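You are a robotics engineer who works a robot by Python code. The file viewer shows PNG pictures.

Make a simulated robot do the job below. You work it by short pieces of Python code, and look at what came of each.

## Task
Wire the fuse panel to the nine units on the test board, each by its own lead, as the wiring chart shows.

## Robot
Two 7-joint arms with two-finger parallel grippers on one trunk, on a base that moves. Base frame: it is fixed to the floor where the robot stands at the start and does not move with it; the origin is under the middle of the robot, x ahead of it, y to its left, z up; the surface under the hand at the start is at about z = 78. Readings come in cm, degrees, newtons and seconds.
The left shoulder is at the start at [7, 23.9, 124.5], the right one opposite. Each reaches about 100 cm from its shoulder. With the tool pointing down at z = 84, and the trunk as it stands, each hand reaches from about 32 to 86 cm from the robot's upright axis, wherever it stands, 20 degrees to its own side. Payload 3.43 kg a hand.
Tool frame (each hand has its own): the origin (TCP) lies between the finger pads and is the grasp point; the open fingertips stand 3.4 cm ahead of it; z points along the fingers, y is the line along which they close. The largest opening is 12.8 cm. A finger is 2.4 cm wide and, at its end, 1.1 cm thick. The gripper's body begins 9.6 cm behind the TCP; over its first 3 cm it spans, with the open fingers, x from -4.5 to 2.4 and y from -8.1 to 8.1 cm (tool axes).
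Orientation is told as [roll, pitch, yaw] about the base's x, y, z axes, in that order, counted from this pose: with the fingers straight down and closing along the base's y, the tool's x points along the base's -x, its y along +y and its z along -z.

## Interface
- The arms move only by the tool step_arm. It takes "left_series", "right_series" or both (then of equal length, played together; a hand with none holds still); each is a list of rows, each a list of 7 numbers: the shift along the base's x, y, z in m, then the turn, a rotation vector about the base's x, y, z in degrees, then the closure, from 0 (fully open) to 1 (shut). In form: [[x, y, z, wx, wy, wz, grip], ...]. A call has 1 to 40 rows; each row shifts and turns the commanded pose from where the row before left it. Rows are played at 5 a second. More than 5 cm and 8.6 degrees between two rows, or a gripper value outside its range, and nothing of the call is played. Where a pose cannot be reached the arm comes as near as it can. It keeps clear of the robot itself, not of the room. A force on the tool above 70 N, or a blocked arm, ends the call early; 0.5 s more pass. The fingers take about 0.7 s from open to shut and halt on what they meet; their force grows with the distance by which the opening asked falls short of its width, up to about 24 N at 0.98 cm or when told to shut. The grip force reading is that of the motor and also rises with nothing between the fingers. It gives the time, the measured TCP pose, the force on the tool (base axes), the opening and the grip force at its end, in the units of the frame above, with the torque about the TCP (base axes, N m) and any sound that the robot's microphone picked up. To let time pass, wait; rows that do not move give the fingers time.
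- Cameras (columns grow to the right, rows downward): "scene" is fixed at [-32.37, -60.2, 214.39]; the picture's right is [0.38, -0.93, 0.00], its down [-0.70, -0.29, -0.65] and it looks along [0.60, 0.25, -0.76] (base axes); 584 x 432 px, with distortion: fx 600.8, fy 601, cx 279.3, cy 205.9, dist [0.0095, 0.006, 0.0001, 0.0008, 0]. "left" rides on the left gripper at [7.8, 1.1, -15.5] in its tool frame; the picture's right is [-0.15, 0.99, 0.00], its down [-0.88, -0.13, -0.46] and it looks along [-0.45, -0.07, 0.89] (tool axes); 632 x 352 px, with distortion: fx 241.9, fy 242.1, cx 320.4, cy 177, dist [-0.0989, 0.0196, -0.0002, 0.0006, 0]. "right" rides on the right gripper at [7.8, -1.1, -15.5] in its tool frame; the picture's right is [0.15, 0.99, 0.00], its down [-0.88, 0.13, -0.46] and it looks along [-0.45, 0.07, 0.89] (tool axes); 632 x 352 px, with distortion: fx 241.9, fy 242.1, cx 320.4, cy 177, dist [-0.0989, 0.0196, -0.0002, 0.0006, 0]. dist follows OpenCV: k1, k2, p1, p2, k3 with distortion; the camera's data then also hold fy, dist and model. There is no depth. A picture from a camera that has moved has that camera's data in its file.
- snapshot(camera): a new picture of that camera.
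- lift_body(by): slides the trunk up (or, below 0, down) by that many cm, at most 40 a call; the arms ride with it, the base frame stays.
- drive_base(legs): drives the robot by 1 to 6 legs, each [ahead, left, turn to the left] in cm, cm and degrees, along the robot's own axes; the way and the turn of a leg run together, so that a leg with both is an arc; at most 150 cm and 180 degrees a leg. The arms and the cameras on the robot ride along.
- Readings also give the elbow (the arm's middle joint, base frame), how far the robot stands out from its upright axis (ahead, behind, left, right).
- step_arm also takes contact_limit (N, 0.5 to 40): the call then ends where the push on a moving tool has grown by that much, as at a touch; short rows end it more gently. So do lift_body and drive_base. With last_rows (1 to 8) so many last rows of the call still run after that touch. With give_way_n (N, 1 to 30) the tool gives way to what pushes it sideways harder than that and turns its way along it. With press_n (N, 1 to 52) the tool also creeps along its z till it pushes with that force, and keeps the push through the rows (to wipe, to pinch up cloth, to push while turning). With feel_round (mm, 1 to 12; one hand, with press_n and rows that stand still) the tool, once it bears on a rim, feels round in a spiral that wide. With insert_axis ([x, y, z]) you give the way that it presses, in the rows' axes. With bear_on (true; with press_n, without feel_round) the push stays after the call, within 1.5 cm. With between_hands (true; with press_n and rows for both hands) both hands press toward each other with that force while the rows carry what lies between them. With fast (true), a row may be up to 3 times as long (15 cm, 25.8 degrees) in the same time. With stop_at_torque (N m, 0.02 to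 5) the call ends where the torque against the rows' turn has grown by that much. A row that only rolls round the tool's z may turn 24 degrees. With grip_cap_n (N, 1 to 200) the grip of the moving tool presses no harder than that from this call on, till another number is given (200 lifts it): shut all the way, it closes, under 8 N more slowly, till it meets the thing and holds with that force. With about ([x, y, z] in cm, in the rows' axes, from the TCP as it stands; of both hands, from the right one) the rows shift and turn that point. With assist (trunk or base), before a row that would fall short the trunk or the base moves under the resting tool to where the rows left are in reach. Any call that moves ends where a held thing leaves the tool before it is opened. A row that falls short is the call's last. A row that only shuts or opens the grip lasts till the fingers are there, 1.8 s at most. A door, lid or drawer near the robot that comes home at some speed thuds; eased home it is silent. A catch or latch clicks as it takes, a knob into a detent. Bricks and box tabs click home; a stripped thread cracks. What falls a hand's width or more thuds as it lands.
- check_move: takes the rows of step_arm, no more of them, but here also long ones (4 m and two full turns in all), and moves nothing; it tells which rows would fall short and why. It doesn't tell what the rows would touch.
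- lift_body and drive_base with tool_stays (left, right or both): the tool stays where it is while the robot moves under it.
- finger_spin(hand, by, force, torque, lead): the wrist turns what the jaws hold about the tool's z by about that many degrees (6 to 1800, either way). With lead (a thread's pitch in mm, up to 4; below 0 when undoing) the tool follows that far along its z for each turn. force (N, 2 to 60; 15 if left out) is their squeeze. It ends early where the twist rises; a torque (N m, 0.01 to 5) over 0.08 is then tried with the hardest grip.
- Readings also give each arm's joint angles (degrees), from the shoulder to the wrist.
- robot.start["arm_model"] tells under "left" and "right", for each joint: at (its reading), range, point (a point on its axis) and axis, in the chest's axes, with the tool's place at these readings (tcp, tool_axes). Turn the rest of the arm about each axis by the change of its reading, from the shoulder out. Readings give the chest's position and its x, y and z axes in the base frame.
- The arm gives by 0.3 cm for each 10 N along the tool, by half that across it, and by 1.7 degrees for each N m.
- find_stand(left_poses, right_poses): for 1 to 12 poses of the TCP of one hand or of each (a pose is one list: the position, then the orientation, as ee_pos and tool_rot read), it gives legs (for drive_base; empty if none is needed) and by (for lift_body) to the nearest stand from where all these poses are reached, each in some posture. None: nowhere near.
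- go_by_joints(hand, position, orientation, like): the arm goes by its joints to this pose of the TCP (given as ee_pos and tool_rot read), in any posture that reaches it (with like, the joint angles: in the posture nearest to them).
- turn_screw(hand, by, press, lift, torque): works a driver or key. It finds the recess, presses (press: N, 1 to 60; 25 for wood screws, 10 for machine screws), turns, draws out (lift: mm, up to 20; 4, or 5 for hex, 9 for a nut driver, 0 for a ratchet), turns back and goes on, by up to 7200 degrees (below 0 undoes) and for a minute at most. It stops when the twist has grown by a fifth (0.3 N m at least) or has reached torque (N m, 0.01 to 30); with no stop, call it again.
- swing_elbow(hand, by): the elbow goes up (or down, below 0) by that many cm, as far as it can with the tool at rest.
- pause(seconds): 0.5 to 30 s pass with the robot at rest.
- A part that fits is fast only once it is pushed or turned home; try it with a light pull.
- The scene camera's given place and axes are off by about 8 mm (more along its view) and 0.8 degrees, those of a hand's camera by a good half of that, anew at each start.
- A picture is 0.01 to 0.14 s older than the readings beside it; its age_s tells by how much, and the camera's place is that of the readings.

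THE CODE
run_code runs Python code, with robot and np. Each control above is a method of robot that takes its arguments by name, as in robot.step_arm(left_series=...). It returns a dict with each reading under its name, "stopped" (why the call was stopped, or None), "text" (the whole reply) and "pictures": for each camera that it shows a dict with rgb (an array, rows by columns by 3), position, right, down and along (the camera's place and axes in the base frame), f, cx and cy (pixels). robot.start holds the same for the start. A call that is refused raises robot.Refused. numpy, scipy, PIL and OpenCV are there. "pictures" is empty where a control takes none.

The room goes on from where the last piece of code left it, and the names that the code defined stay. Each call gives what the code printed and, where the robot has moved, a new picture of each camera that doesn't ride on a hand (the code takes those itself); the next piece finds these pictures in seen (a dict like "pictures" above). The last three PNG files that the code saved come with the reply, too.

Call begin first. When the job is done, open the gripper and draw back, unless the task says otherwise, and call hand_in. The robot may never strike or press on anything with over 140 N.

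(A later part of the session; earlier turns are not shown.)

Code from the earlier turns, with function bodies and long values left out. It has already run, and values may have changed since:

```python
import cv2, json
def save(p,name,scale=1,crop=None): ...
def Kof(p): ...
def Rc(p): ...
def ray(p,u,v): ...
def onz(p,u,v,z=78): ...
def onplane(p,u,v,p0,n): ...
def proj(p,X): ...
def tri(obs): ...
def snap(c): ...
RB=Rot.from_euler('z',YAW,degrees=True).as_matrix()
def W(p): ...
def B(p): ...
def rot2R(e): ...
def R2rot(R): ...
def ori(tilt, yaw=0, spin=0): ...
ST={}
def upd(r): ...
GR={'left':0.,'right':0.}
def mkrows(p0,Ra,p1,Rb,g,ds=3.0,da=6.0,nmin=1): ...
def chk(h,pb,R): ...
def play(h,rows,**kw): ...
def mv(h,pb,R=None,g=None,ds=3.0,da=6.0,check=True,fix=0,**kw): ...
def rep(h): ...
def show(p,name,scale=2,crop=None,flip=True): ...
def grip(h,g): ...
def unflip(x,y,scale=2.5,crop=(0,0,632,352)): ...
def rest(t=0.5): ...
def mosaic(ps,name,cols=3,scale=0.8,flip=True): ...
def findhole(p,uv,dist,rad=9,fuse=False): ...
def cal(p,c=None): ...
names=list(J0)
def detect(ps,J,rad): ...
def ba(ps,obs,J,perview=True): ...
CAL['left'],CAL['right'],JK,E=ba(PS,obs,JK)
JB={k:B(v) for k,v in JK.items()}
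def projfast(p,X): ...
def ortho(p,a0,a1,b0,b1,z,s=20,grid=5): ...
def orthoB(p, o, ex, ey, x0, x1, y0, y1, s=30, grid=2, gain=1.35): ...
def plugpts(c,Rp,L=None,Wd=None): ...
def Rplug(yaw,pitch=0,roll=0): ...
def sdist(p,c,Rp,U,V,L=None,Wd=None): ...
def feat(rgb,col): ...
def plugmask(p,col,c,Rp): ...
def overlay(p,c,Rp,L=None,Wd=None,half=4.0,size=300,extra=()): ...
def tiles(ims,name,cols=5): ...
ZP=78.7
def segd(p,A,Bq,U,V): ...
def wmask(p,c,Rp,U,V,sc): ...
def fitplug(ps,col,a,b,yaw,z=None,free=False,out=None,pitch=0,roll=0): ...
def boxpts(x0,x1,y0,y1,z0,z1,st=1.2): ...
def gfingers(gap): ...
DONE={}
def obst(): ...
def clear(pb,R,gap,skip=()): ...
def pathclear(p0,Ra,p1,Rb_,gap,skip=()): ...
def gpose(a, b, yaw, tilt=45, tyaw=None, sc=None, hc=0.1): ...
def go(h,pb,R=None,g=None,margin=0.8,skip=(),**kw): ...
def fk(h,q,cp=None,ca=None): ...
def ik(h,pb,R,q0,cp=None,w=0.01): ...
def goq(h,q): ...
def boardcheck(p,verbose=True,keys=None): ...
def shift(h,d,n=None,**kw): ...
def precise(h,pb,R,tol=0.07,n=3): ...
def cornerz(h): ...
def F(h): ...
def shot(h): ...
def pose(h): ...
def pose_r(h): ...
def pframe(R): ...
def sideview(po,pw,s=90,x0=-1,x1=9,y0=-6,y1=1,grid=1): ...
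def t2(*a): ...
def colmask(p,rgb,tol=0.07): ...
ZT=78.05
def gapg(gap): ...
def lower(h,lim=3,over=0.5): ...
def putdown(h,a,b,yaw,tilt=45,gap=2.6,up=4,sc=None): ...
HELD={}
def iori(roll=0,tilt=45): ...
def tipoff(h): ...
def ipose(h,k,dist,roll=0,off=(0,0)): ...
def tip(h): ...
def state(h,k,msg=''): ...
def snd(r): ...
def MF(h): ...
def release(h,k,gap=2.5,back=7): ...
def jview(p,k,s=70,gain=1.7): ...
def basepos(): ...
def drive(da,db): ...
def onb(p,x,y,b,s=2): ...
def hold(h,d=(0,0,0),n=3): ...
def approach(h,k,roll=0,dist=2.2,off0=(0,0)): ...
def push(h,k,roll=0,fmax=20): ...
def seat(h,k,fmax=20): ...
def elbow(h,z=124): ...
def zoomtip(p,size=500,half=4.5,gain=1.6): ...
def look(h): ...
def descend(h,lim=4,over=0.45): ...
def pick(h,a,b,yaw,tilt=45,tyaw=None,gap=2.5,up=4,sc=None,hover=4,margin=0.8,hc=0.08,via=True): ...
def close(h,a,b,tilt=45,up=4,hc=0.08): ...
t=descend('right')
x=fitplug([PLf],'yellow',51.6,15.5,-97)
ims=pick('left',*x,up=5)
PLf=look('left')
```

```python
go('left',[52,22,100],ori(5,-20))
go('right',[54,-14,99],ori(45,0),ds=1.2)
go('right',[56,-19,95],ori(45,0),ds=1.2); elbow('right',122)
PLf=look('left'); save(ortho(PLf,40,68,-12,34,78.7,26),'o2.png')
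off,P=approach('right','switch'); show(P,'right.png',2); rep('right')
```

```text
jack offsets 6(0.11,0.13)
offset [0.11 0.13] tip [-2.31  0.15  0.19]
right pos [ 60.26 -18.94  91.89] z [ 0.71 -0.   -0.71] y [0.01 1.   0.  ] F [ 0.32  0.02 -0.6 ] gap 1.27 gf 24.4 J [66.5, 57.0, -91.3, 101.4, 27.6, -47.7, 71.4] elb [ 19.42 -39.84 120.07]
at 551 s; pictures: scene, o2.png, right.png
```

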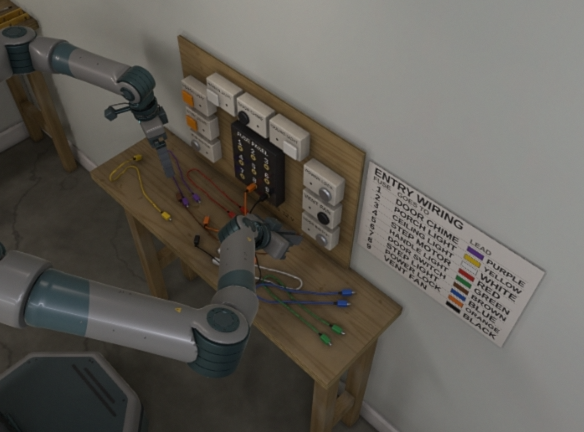

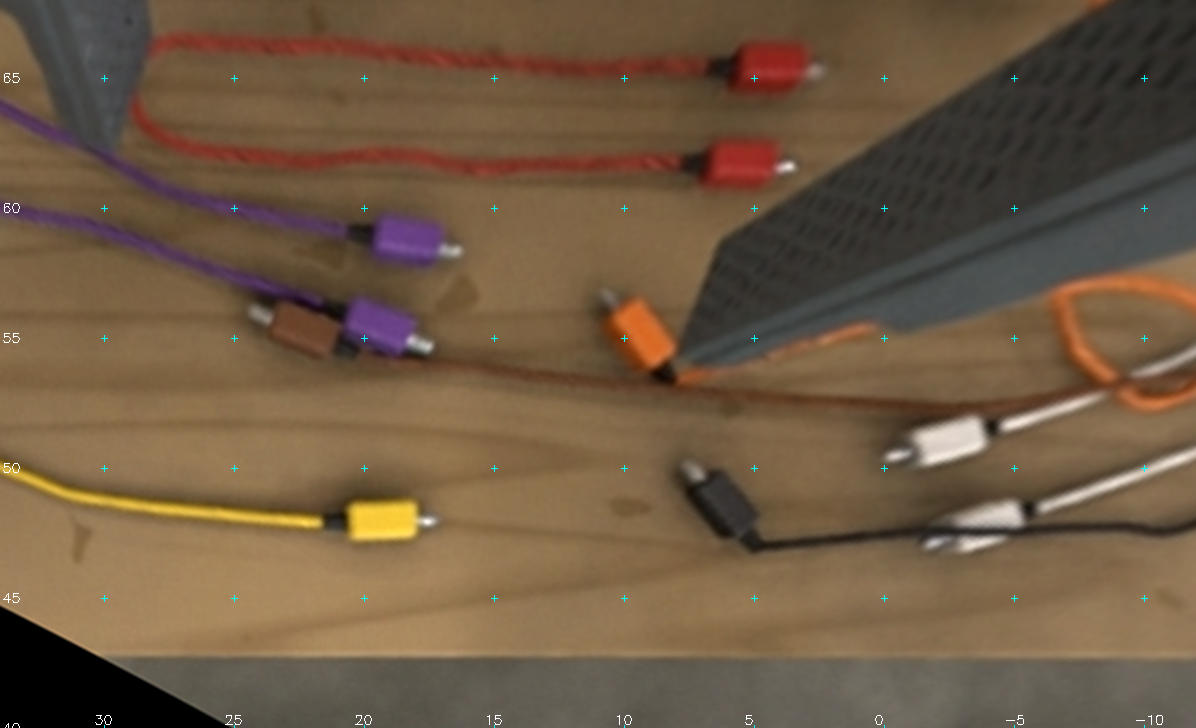

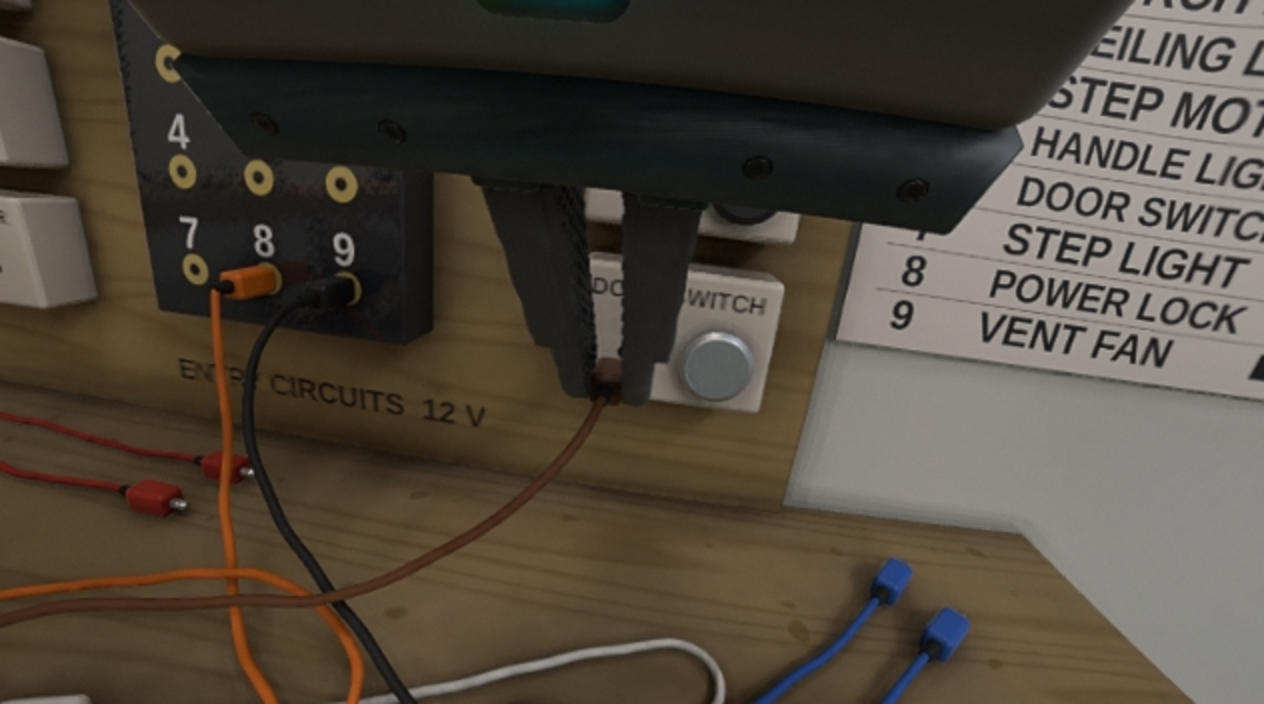

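```python
def boardcheck(p,verbose=True,keys=None,thr=0.8):
    ds=[]; s=20
    yy,xx=np.mgrid[-25:26,-25:26];rr=np.hypot(xx,yy)/s; sm=lambda x:1/(1+np.exp(np.clip(-x/0.06,-50,50)))
    for k in (keys or names):
        if k in DONE: continue
        d=JK[k]-p['position']
        if d@p['along']<5 or d@RB[:,0]/np.linalg.norm(d)<0.45: continue
        u,v=proj(p,JK[k])
        if not(12<u<620 and 12<v<340): continue
        g=orthoB(p,JB[k],[0,1,0],[0,0,1],-2.025,2.025,-2.025,2.025,s,0,1)[...,0].astype(np.float32)
        T=(sm(rr-0.28)*sm(0.92-rr)) if k.isdigit() else sm(rr-0.28)[11:-11,11:-11]
        res=cv2.matchTemplate(g,T.astype(np.float32),cv2.TM_CCOEFF_NORMED); c=(res.shape[0]-1)/2
        Y,X=np.mgrid[:res.shape[0],:res.shape[1]]; res2=np.where(np.hypot(X-c,Y-c)<12,res,-1); i,j=np.unravel_index(res2.argmax(),res.shape)
        if res[i,j]>thr:
            dx=0.5*(res[i,j-1]-res[i,j+1])/(res[i,j-1]-2*res[i,j]+res[i,j+1]-1e-9);dy=0.5*(res[i-1,j]-res[i+1,j])/(res[i-1,j]-2*res[i,j]+res[i+1,j]-1e-9)
            ds.append((k,np.array([(j+np.clip(dx,-1,1)-c)/s,-(i+np.clip(dy,-1,1)-c)/s])))
    if verbose: print('jack offsets',' '.join('%s(%.2f,%.2f)'%(k,*d) for k,d in ds))
    return dict(ds)
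boardcheck(P)
ok=push('right','switch')
if ok: release('right','switch')
P=look('right'); show(P,'right.png',1.5)
PLf=look('left'); save(ortho(PLf,40,68,-12,34,78.7,26),'o2.png')
```

```text
jack offsets 4(0.12,0.10) 5(0.12,0.13) 6(0.11,0.13) 7(0.13,0.12)
before entry [-0.66 -0.05  0.06] err [ 0.01 -0.07]
entry True [ 0.36 -0.13 -0.1 ] [ 0.33 -2.49 -1.41]
0.24:-3.5 0.33:-6.0 0.37:-9.4 0.86:-10.9 0.89:-9.1 0.88:-9.5*snap 0.88:-12.4 lat [-0.74  1.2 ] tip [ 0.88 -0.12  0.02]
pull 0.87:-9.9 1.01:-3.7 0.93:0.3 0.93:2.5
released switch F [ 0.24 -0.34  0.2 ]
at 573 s; pictures: scene, right.png, o2.png
```

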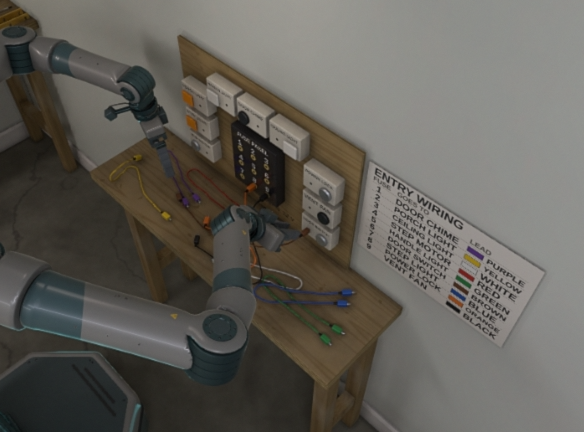

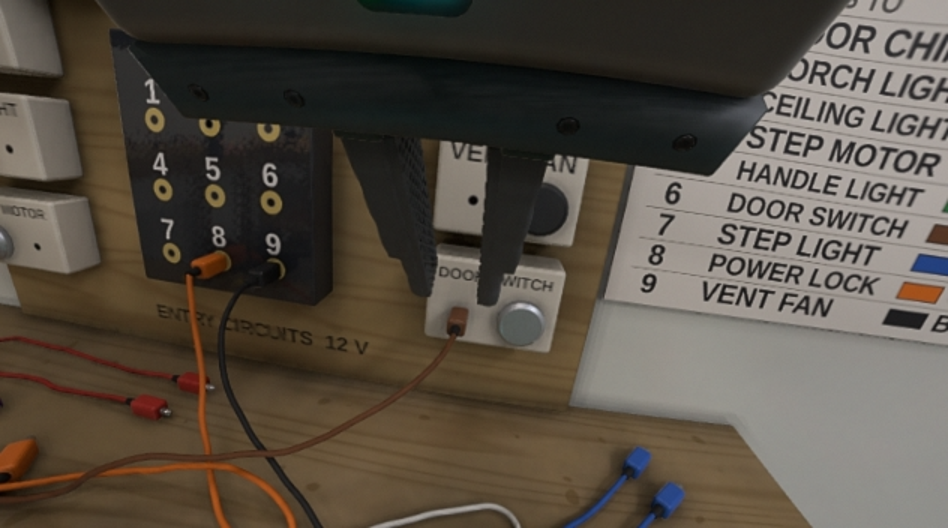

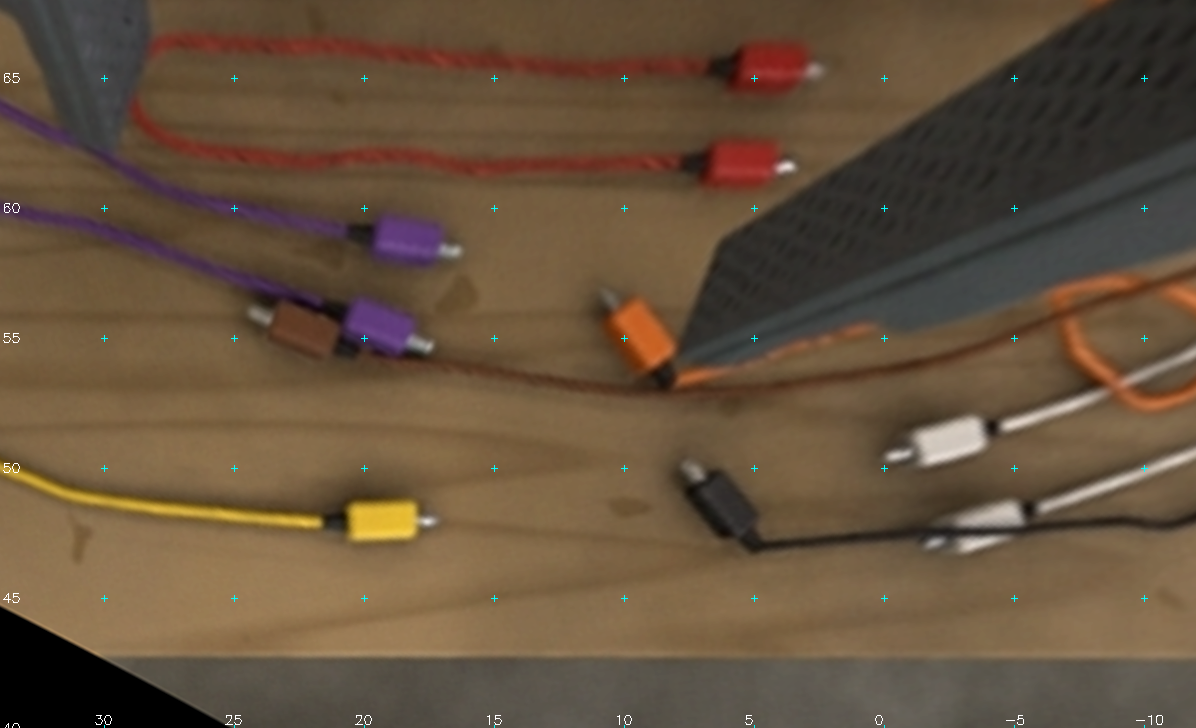

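```python
go('right',[48,-16,104],ori(35,0))
x=fitplug([PLf],'yellow',48,19.3,-90); print(x)
go('left',[48,24,92],ori(35,-80),g=gapg(2.5))
ims=pick('left',*x,up=3)
go('left',[48.5,28,86],ori(45,-85),ds=1.5)
putdown('left',50,32,-75,sc=-0.9,up=5)
go('left',[52,30,98],ori(8,-20),g=0.1)
PLf=look('left'); save(ortho(PLf,38,72,6,53,78.7,26),'o2.png')
```

```text
[ 48.09  19.38 -90.99]
touch True 77.94 xy err [0.01 0.16]
gap 1.28 plug centre in hand [ 2.56 -0.02 -2.6 ] corner 78.14
gap after lift 1.28 F [ 0.29 -0.74 -0.4 ]
touch True 78.06
at 600 s; pictures: scene, o2.png
```

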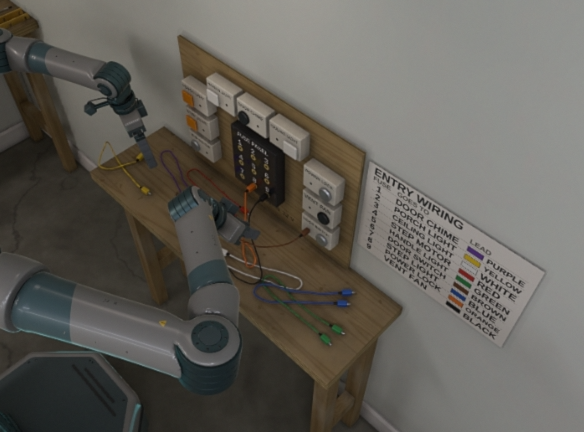

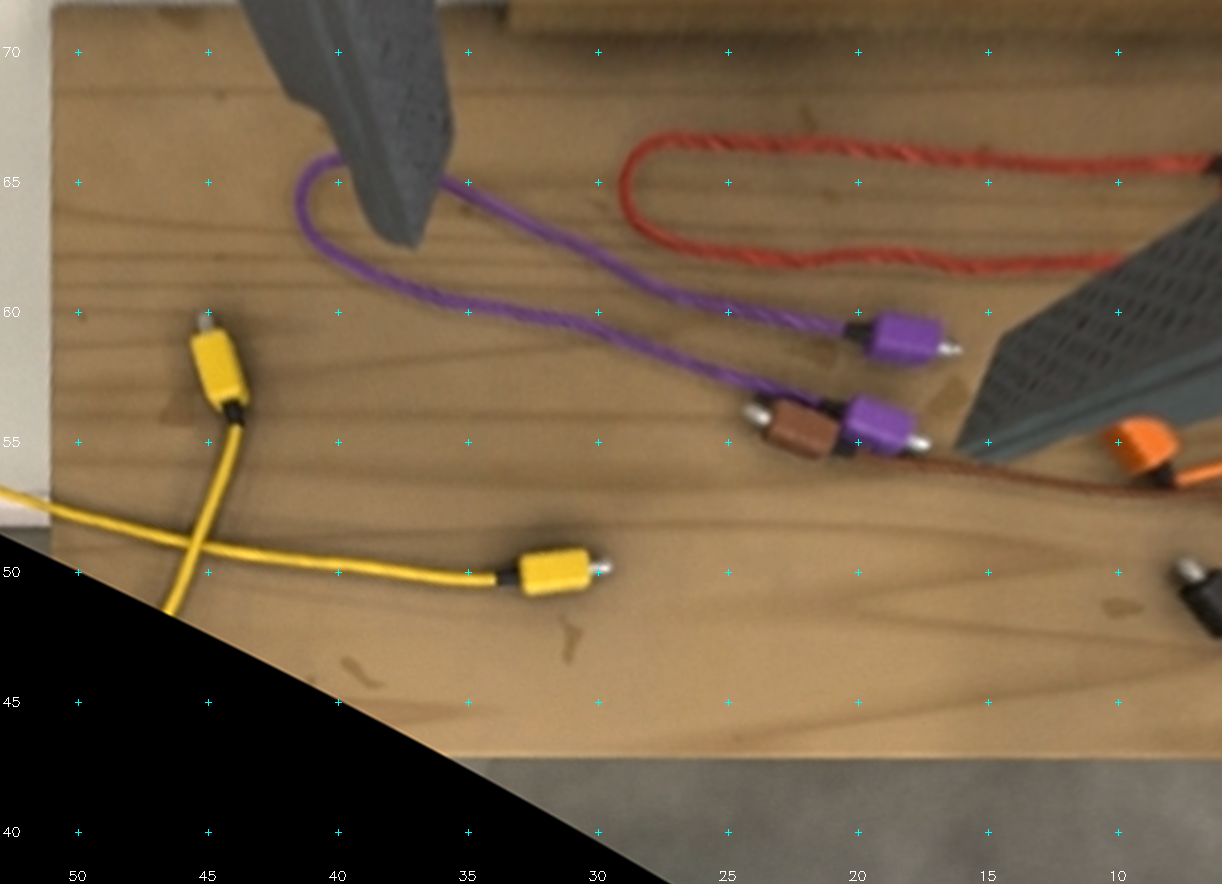

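```python
pb,R=gpose(53.85,14.6,-98,10,sc=-1.0)
go('left',pb+[0,0,8],R,g=gapg(2.2)); go('left',pb+[0,0,1.9],R,skip=('ftable',)); precise('left',pb+[0,0,1.9],R,0.1,1)
Z=[zoomtip(look('left'),330)]
print(descend('left')); shift('left',[0,0,0.05]); grip('left',gapg(0.8)); grip('left',gapg(0.2)); rest(); print(ST['left_finger_gap'],ST['left_finger_force']); Z.append(zoomtip(look('left'),330))
shift('left',[0,0,0.7]); shift('left',[-4.5,0.3,0],n=8); shift('left',[0,-2.5,0],n=5); Z.append(zoomtip(look('left'),330))
grip('left',gapg(2.2)); shift('left',[0,0,6])
go('left',[50,22,94],ori(8,-40),g=0.1)
PLf=look('left'); save(ortho(PLf,40,68,-4,36,78.7,26),'o2.png'); tiles(Z,'o1.png')
```

```text
True
0.3 24.2
at 622 s; pictures: scene, o2.png, o1.png
```

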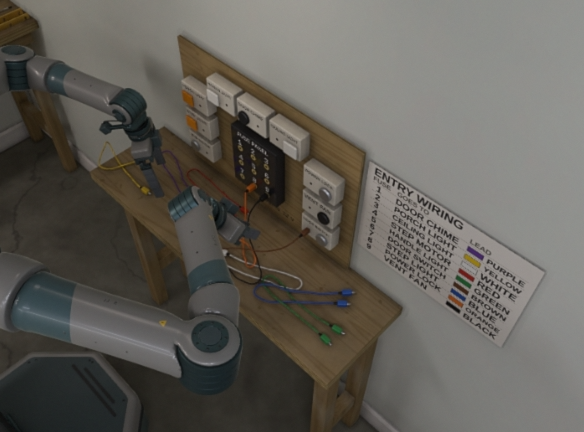

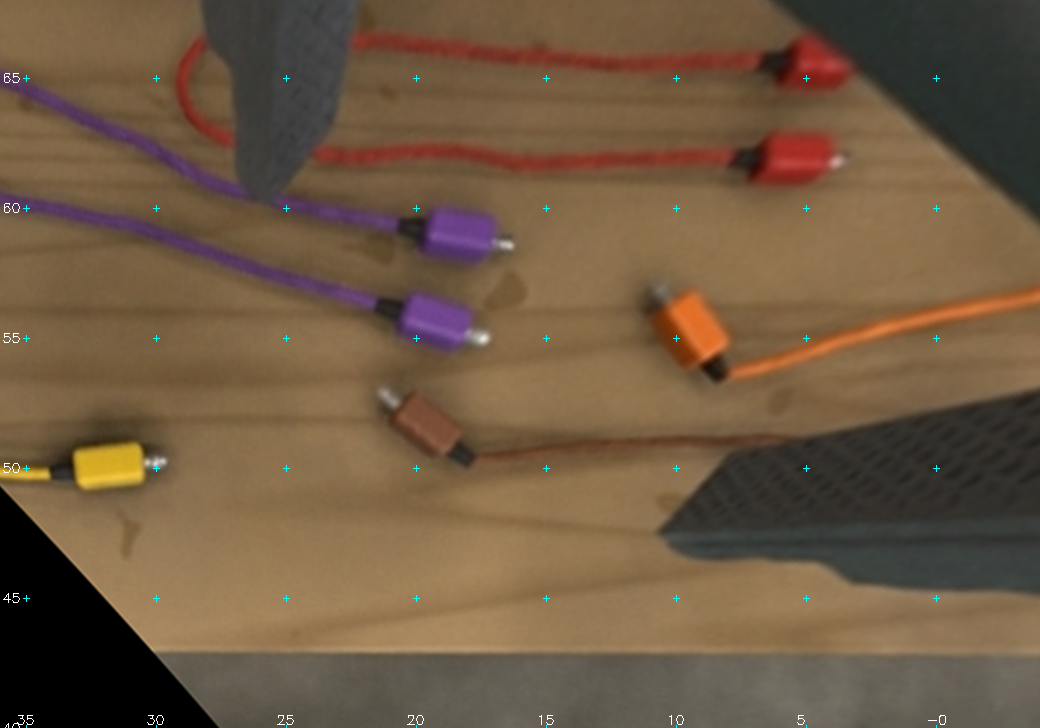

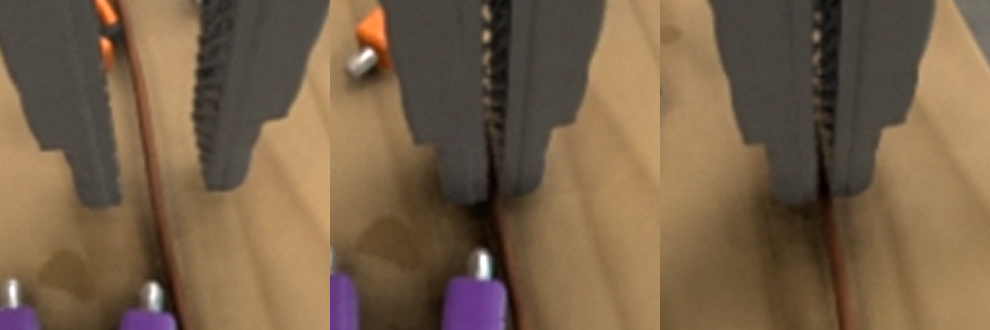

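```python
xl=fitplug([PLf],'brown',51.7,19.6,50); print(xl)
go('left',[48,44,104],ori(25,-45))
go('right',[48,8,102],ori(25,15),g=0.4); go('right',[51,17,92],ori(15,30))
P=look('right'); o=[]; x=fitplug([P],'brown',*xl,out=o); print(x)
x=(x+xl)/2
go('right',[48,15,90],ori(45,x[2]))
ims=pick('right',*x); tiles(ims+[cv2.resize(o[0],(330,330))],'o1.png')
go('right',[50,8,100],ori(45,15),ds=1.5,da=4)
go('right',[53,-10,110],ori(45,0),ds=1.5,da=4); elbow('right',124)
go('right',[57,-10,102],ori(45,0),ds=1.5)
off,P=approach('right','6'); show(P,'right.png',2); rep('right')
```

```text
[51.67 19.68 51.91]
[51.49 19.67 53.09]
touch True 78.16 xy err [-0.06 -0.11]
gap 1.32 plug centre in hand [ 2.37 -0.09 -2.77] corner 78.22
gap after lift 1.32 F [-0.37  0.39  0.6 ]
jack offsets 1(-0.04,0.02) 4(-0.03,0.05) 7(-0.03,0.08) porch(-0.12,0.01) steplight(-0.11,0.05) motor(-0.11,0.10) fan(0.07,0.01)
offset [-0.03  0.03] tip [-2.21 -0.01 -0.04]
right pos [60.51 -3.53 98.77] z [ 0.71 -0.   -0.71] y [0. 1. 0.] F [ 0.76 -0.02 -1.1 ] gap 1.32 gf 23.9 J [61.9, 42.4, -74.8, 109.4, 27.8, -73.5, 68.8] elb [ 25.53 -32.33 115.77]
at 656 s; pictures: scene, o1.png, right.png
```

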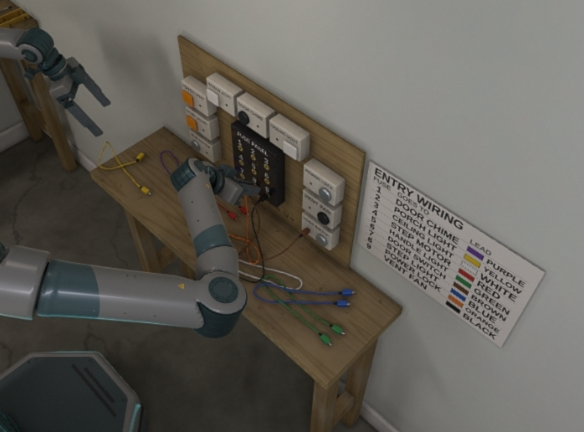

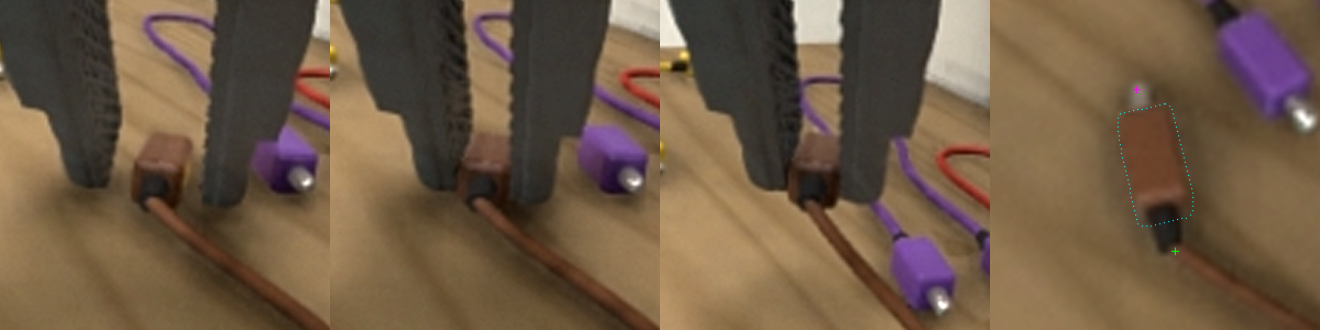

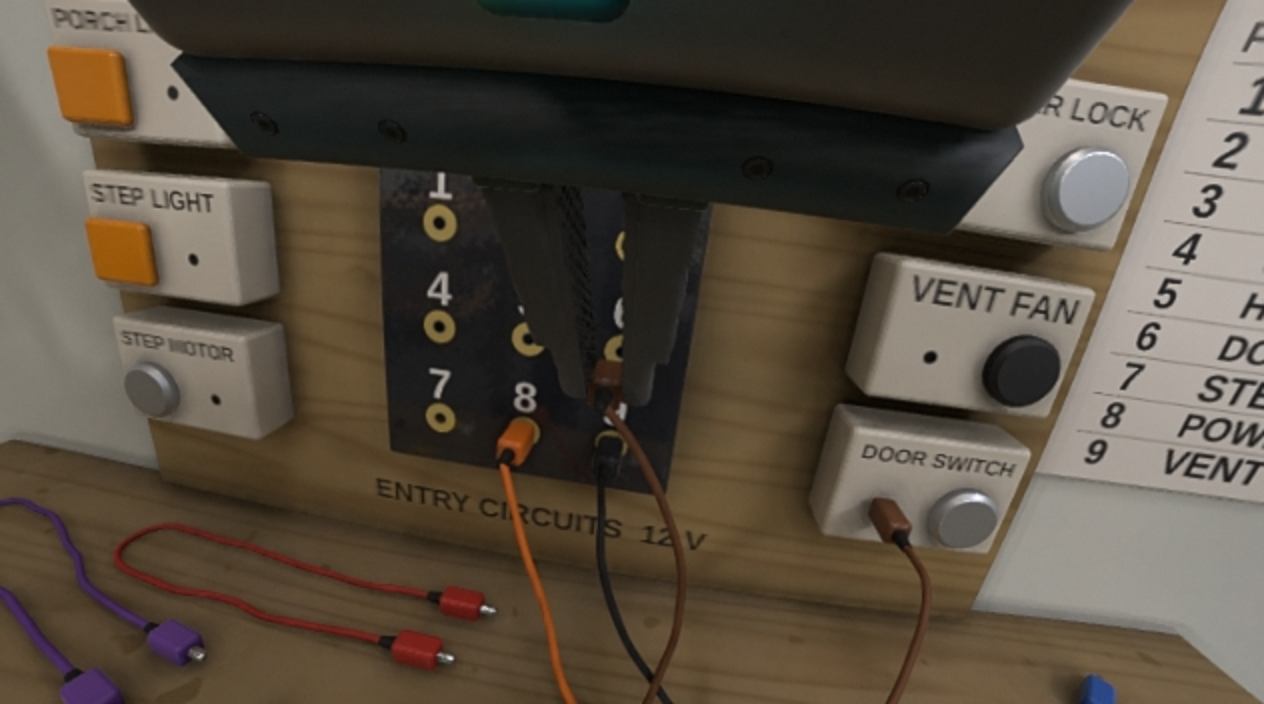

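```python
ok=push('right','6')
if ok:
    release('right','6')
    go('right',[47,-4,104],ori(15,0),g=0)
P=look('right'); show(P,'right.png',2)
go('left',[46,22,100],ori(35,-70)); PLf=look('left'); show(PLf,'left.png',2)
```

```text
before entry [-0.69 -0.05  0.2 ] err [0.02 0.01]
entry False [ 0.22 -0.03  0.05] [-2.52 -0.93 -0.29]
0.53:-4.5 0.35:-6.9 0.65:-10.2 0.96:-9.3*snap 1.12:-9.1 1.19:-10.7 1.19:-13.7 lat [-2.08  0.  ] tip [ 1.19 -0.08 -0.1 ]
pull 1.24:-10.2 1.07:-3.4 1.00:0.0 1.16:1.7
released 6 F [-0.52 -0.31 -0.5 ]
at 679 s; pictures: scene, right.png, left.png
```

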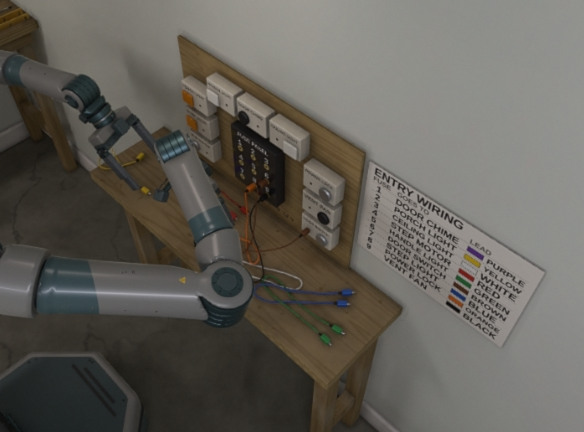

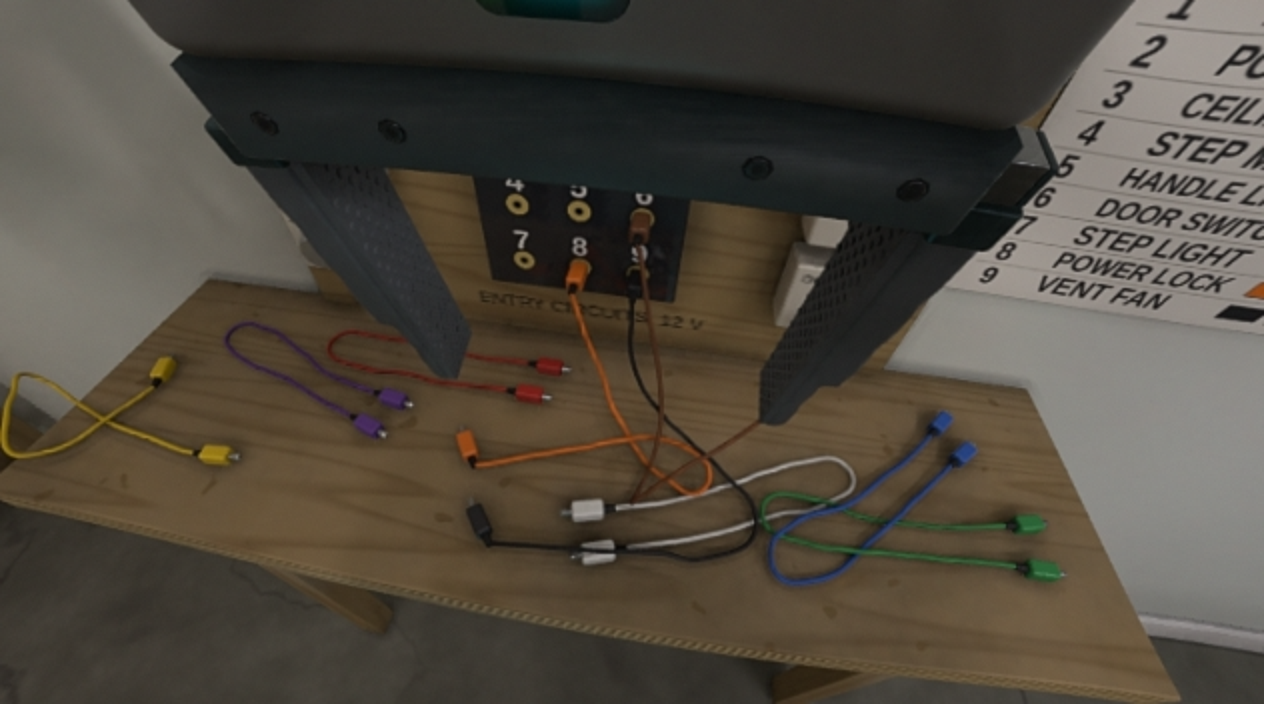

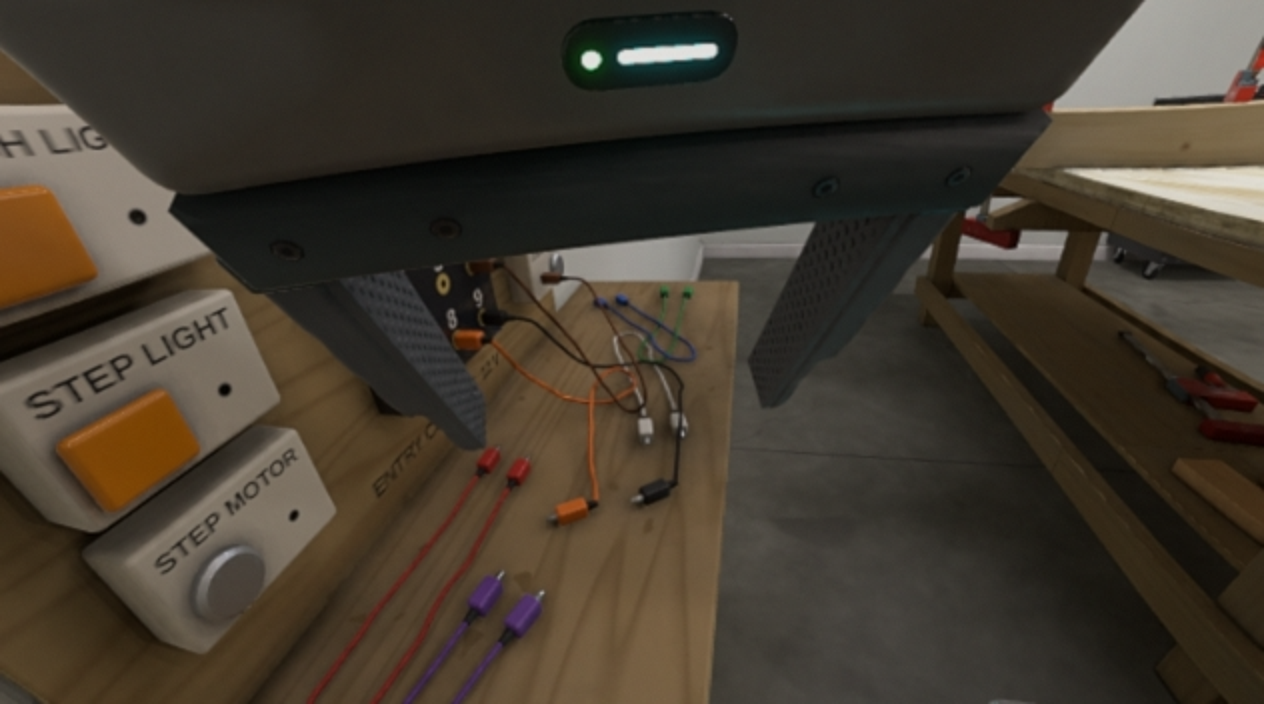

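```python
go('left',[48,44,104],ori(25,-45))
def locate(h,col,a,b,yaw,tilt=15,dz=0,tyaw=None,g=0.4):
    tyaw=yaw*0.6 if tyaw is None else tyaw
    R=ori(tilt,tyaw); d=np.array([np.cos(np.radians(tyaw)),np.sin(np.radians(tyaw)),0])
    go(h,np.array([a,b,91+dz])-d*0.5,R,g=g); P=look(h); o=[]; x=fitplug([P],col,a,b,yaw,out=o); print('located',x); LOC[0]=cv2.resize(o[0],(330,330)); return x,P
LOC=[None]
x,P=locate('right','black',48.5,6.3,40)
go('right',[x[0]-3,x[1]-2.5,89],ori(45,x[2]))
ims=pick('right',*x); tiles(ims+LOC,'o1.png')
go('right',[48,8,92],ori(45,15),ds=1.5,da=4)
go('right',[49,10,108],ori(45,0),ds=1.5,da=4)
go('right',[52,-10,112],ori(45,0),ds=1.5); elbow('right',126)
go('right',[56,-19,104],ori(45,0),ds=1.5)
off,P=approach('right','fan'); show(P,'right.png',2); rep('right')
```

```text
located [48.72  6.32 37.66]
touch True 78.06 xy err [ 0.05 -0.01]
gap 1.3 plug centre in hand [ 2.3   0.11 -2.64] corner 78.1
gap after lift 1.3 F [-0.85 -0.01  0.  ]
jack offsets 1(-0.16,0.06) 3(-0.13,0.07) 4(-0.16,0.08) 5(-0.15,0.09) 7(-0.17,0.10) motor(-0.21,0.10) 2(-0.13,0.07)
offset [-0.13  0.07] tip [-2.16 -0.12  0.  ]
right pos [ 60.52 -19.19 100.73] z [ 0.71 -0.   -0.7 ] y [0.01 1.   0.  ] F [-0.02 -0.22 -0.7 ] gap 1.3 gf 23.9 J [69.6, 59.9, -82.6, 107.0, 38.1, -55.6, 61.9] elb [ 18.44 -41.26 122.44]
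at 710 s; pictures: scene, o1.png, right.png
```

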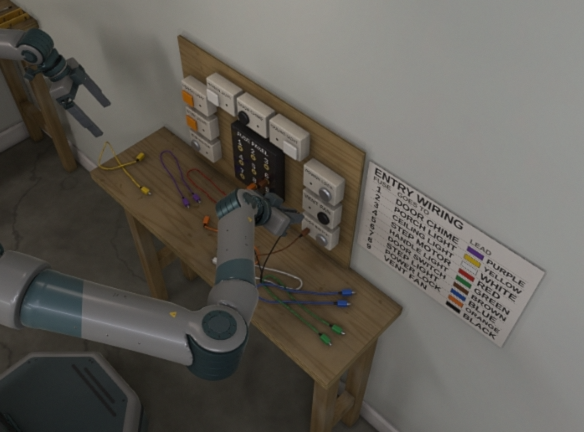

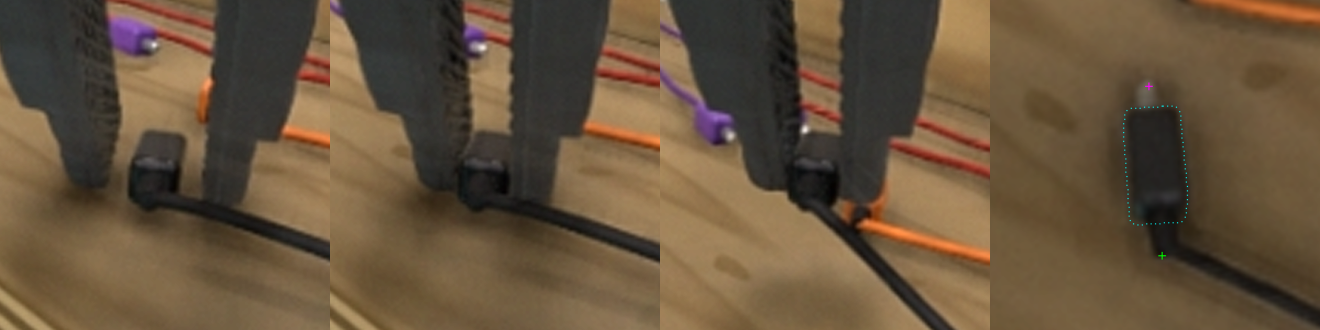

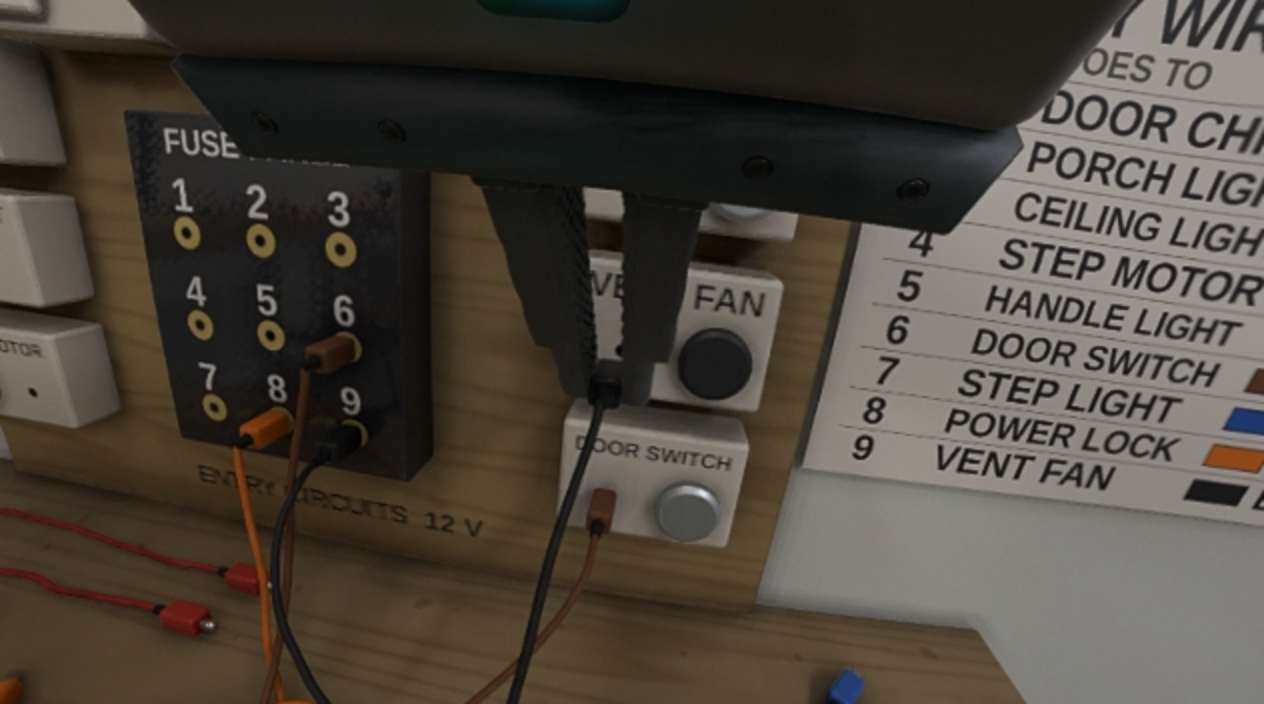

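```python
ok=push('right','fan')
if ok:
    release('right','fan')
    go('right',[48,-16,110],ori(30,0)); go('right',[48,-2,104],ori(12,0),g=0)
P=look('right'); show(P,'right.png',2)
```

```text
before entry [-0.68 -0.11 -0.13] err [-0.04  0.15]
entry False [ 0.37 -0.16  0.09] [-0.29  0.08 -0.5 ]
0.47:-3.3 0.68:-5.8 0.76:-9.2 0.79:-10.7 1.11:-9.1*snap 1.26:-9.4 1.19:-12.4 lat [-0.62  0.09] tip [ 1.19 -0.08 -0.16]
pull 1.24:-9.6 1.25:-3.2 1.23:1.6
released fan F [0.06 0.13 0.  ]
at 733 s; pictures: scene, right.png
```

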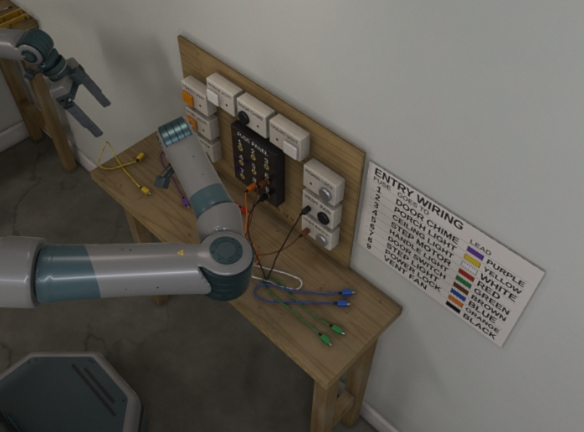

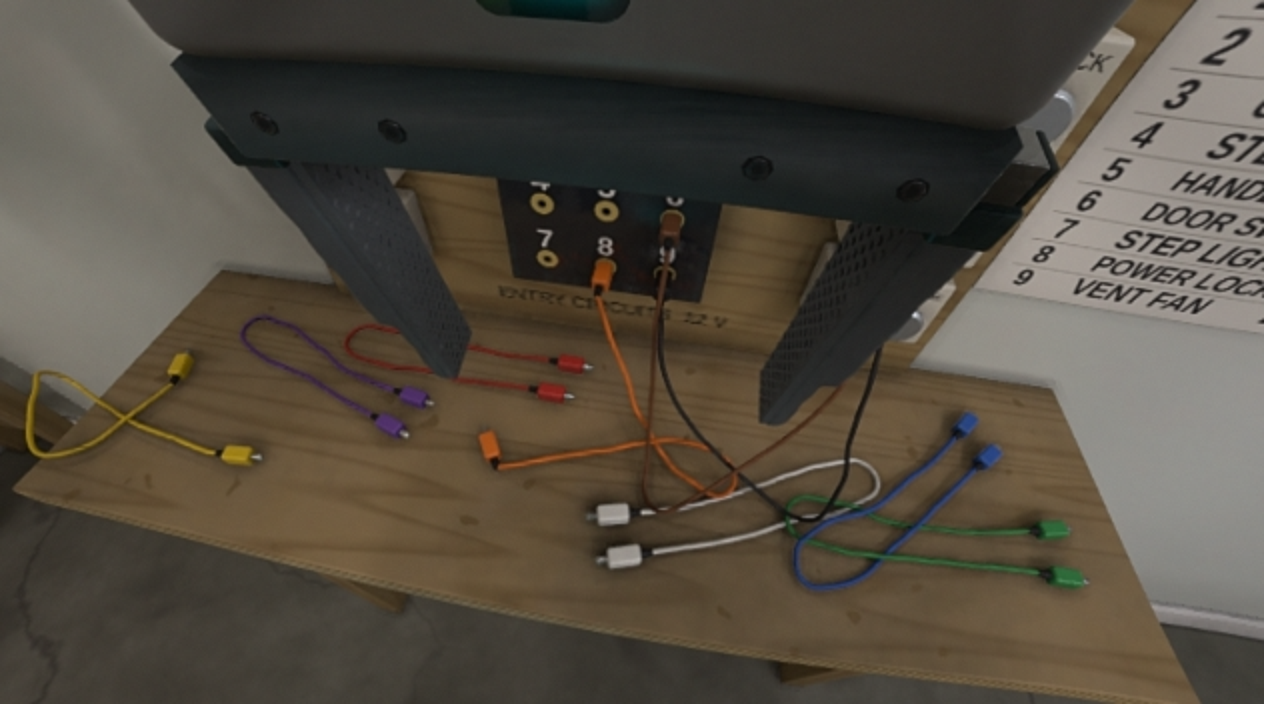

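```python
go('left',[46,62,104],ori(25,-45))
x,P=locate('right','orange',55.2,9.3,38,dz=1,tilt=20)
go('right',[x[0]-3,x[1]-1.5,89],ori(45,x[2]))
ims=pick('right',*x); tiles(ims+LOC,'o1.png')
go('right',[50,22,88],ori(45,15),ds=1.5,da=4)
go('right',[49,28,110],ori(45,5),ds=1.5,da=4,contact_limit=4)
Z=[look('left')]
go('right',[49,4,122],ori(45,0),ds=1.5,contact_limit=4); elbow('right',130)
go('right',[54,-17,114],ori(45,0),ds=1.5,contact_limit=4)
off,P=approach('right','lock'); show(P,'right.png',2); rep('right')
```

```text
located [55.17  9.63 35.67]
touch True 78.07 xy err [-0.06 -0.01]
gap 1.27 plug centre in hand [ 2.45 -0.01 -2.58] corner 78.01
gap after lift 1.27 F [ 0.04 -0.09 -0.7 ]
jack offsets 1(-0.15,0.03) 3(-0.12,0.03) 4(-0.15,0.06) 5(-0.13,0.05) 7(-0.15,0.08) steplight(-0.21,0.06) chime(-0.12,-0.01) handle(-0.13,-0.00) ceiling(-0.11,-0.01) 2(-0.12,0.03)
offset [-0.12  0.03] tip [-2.28 -0.01 -0.07]
right pos [ 60.25 -19.06 109.6 ] z [ 0.71 -0.   -0.71] y [0.01 1.   0.  ] F [ 0.04 -0.09 -0.3 ] gap 1.27 gf 24.1 J [76.2, 61.3, -78.9, 110.3, 46.9, -62.8, 57.0] elb [ 17.98 -41.97 125.82]
at 787 s; pictures: scene, o1.png, right.png
```

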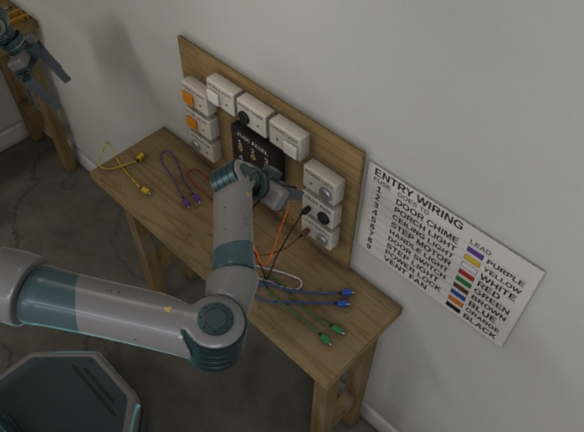

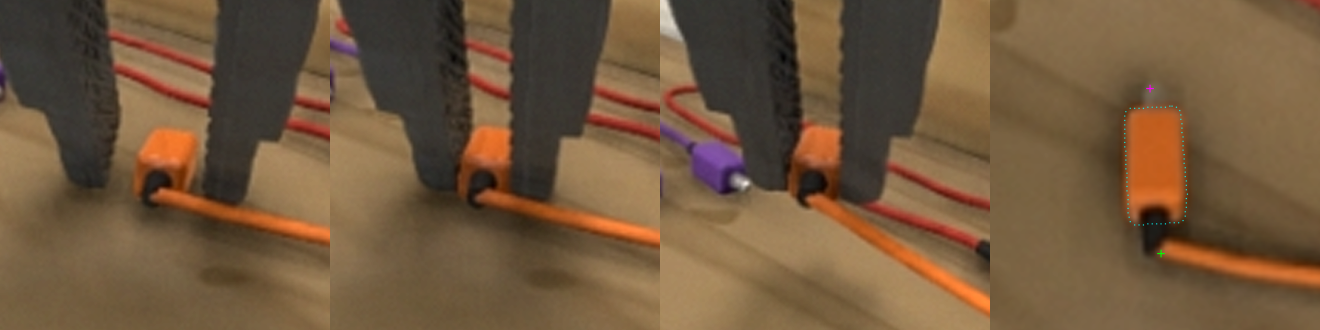

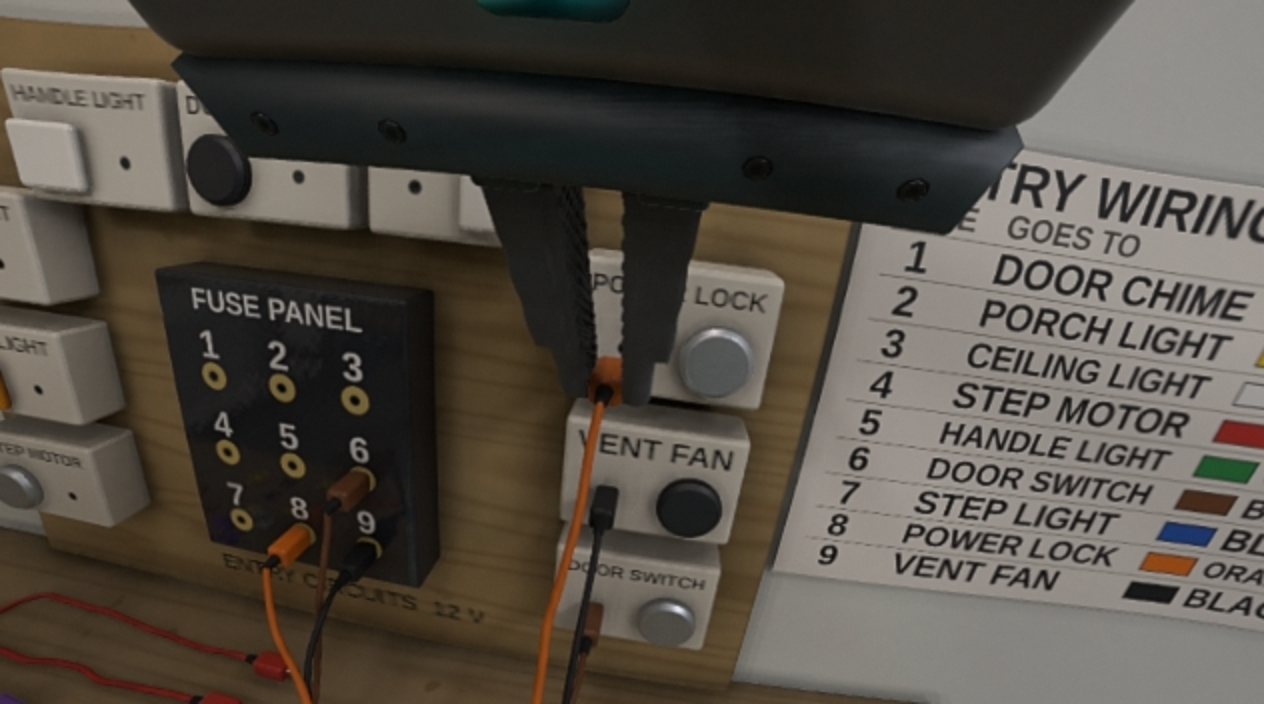

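```python
ok=push('right','lock')
if ok:
    release('right','lock')
    go('right',[46,-14,114],ori(30,0)); go('right',[48,-6,104],ori(8,0),g=0)
P=look('right'); show(P,'right.png',2)
go('left',[46,40,102],ori(30,-60)); go('left',[46,20,98],ori(40,-75)); PLf=look('left'); show(PLf,'left.png',2)
```

```text
before entry [-0.73  0.02  0.09] err [-0.06 -0.12]
entry False [ 0.37 -0.26  0.  ] [-2.98 -1.66 -1.76]
0.44:-5.6 0.69:-8.6 0.57:-10.7 0.89:-9.3*snap 1.08:-9.3 1.19:-11.6 1.22:-14.7 lat [-1.1 -1.2] tip [ 1.22 -0.23 -0.06]
pull 1.07:-12.4 1.05:-6.4 1.12:-1.1 1.12:1.1
released lock F [-0.97 -0.27 -0.6 ]
at 817 s; pictures: scene, right.png, left.png
```

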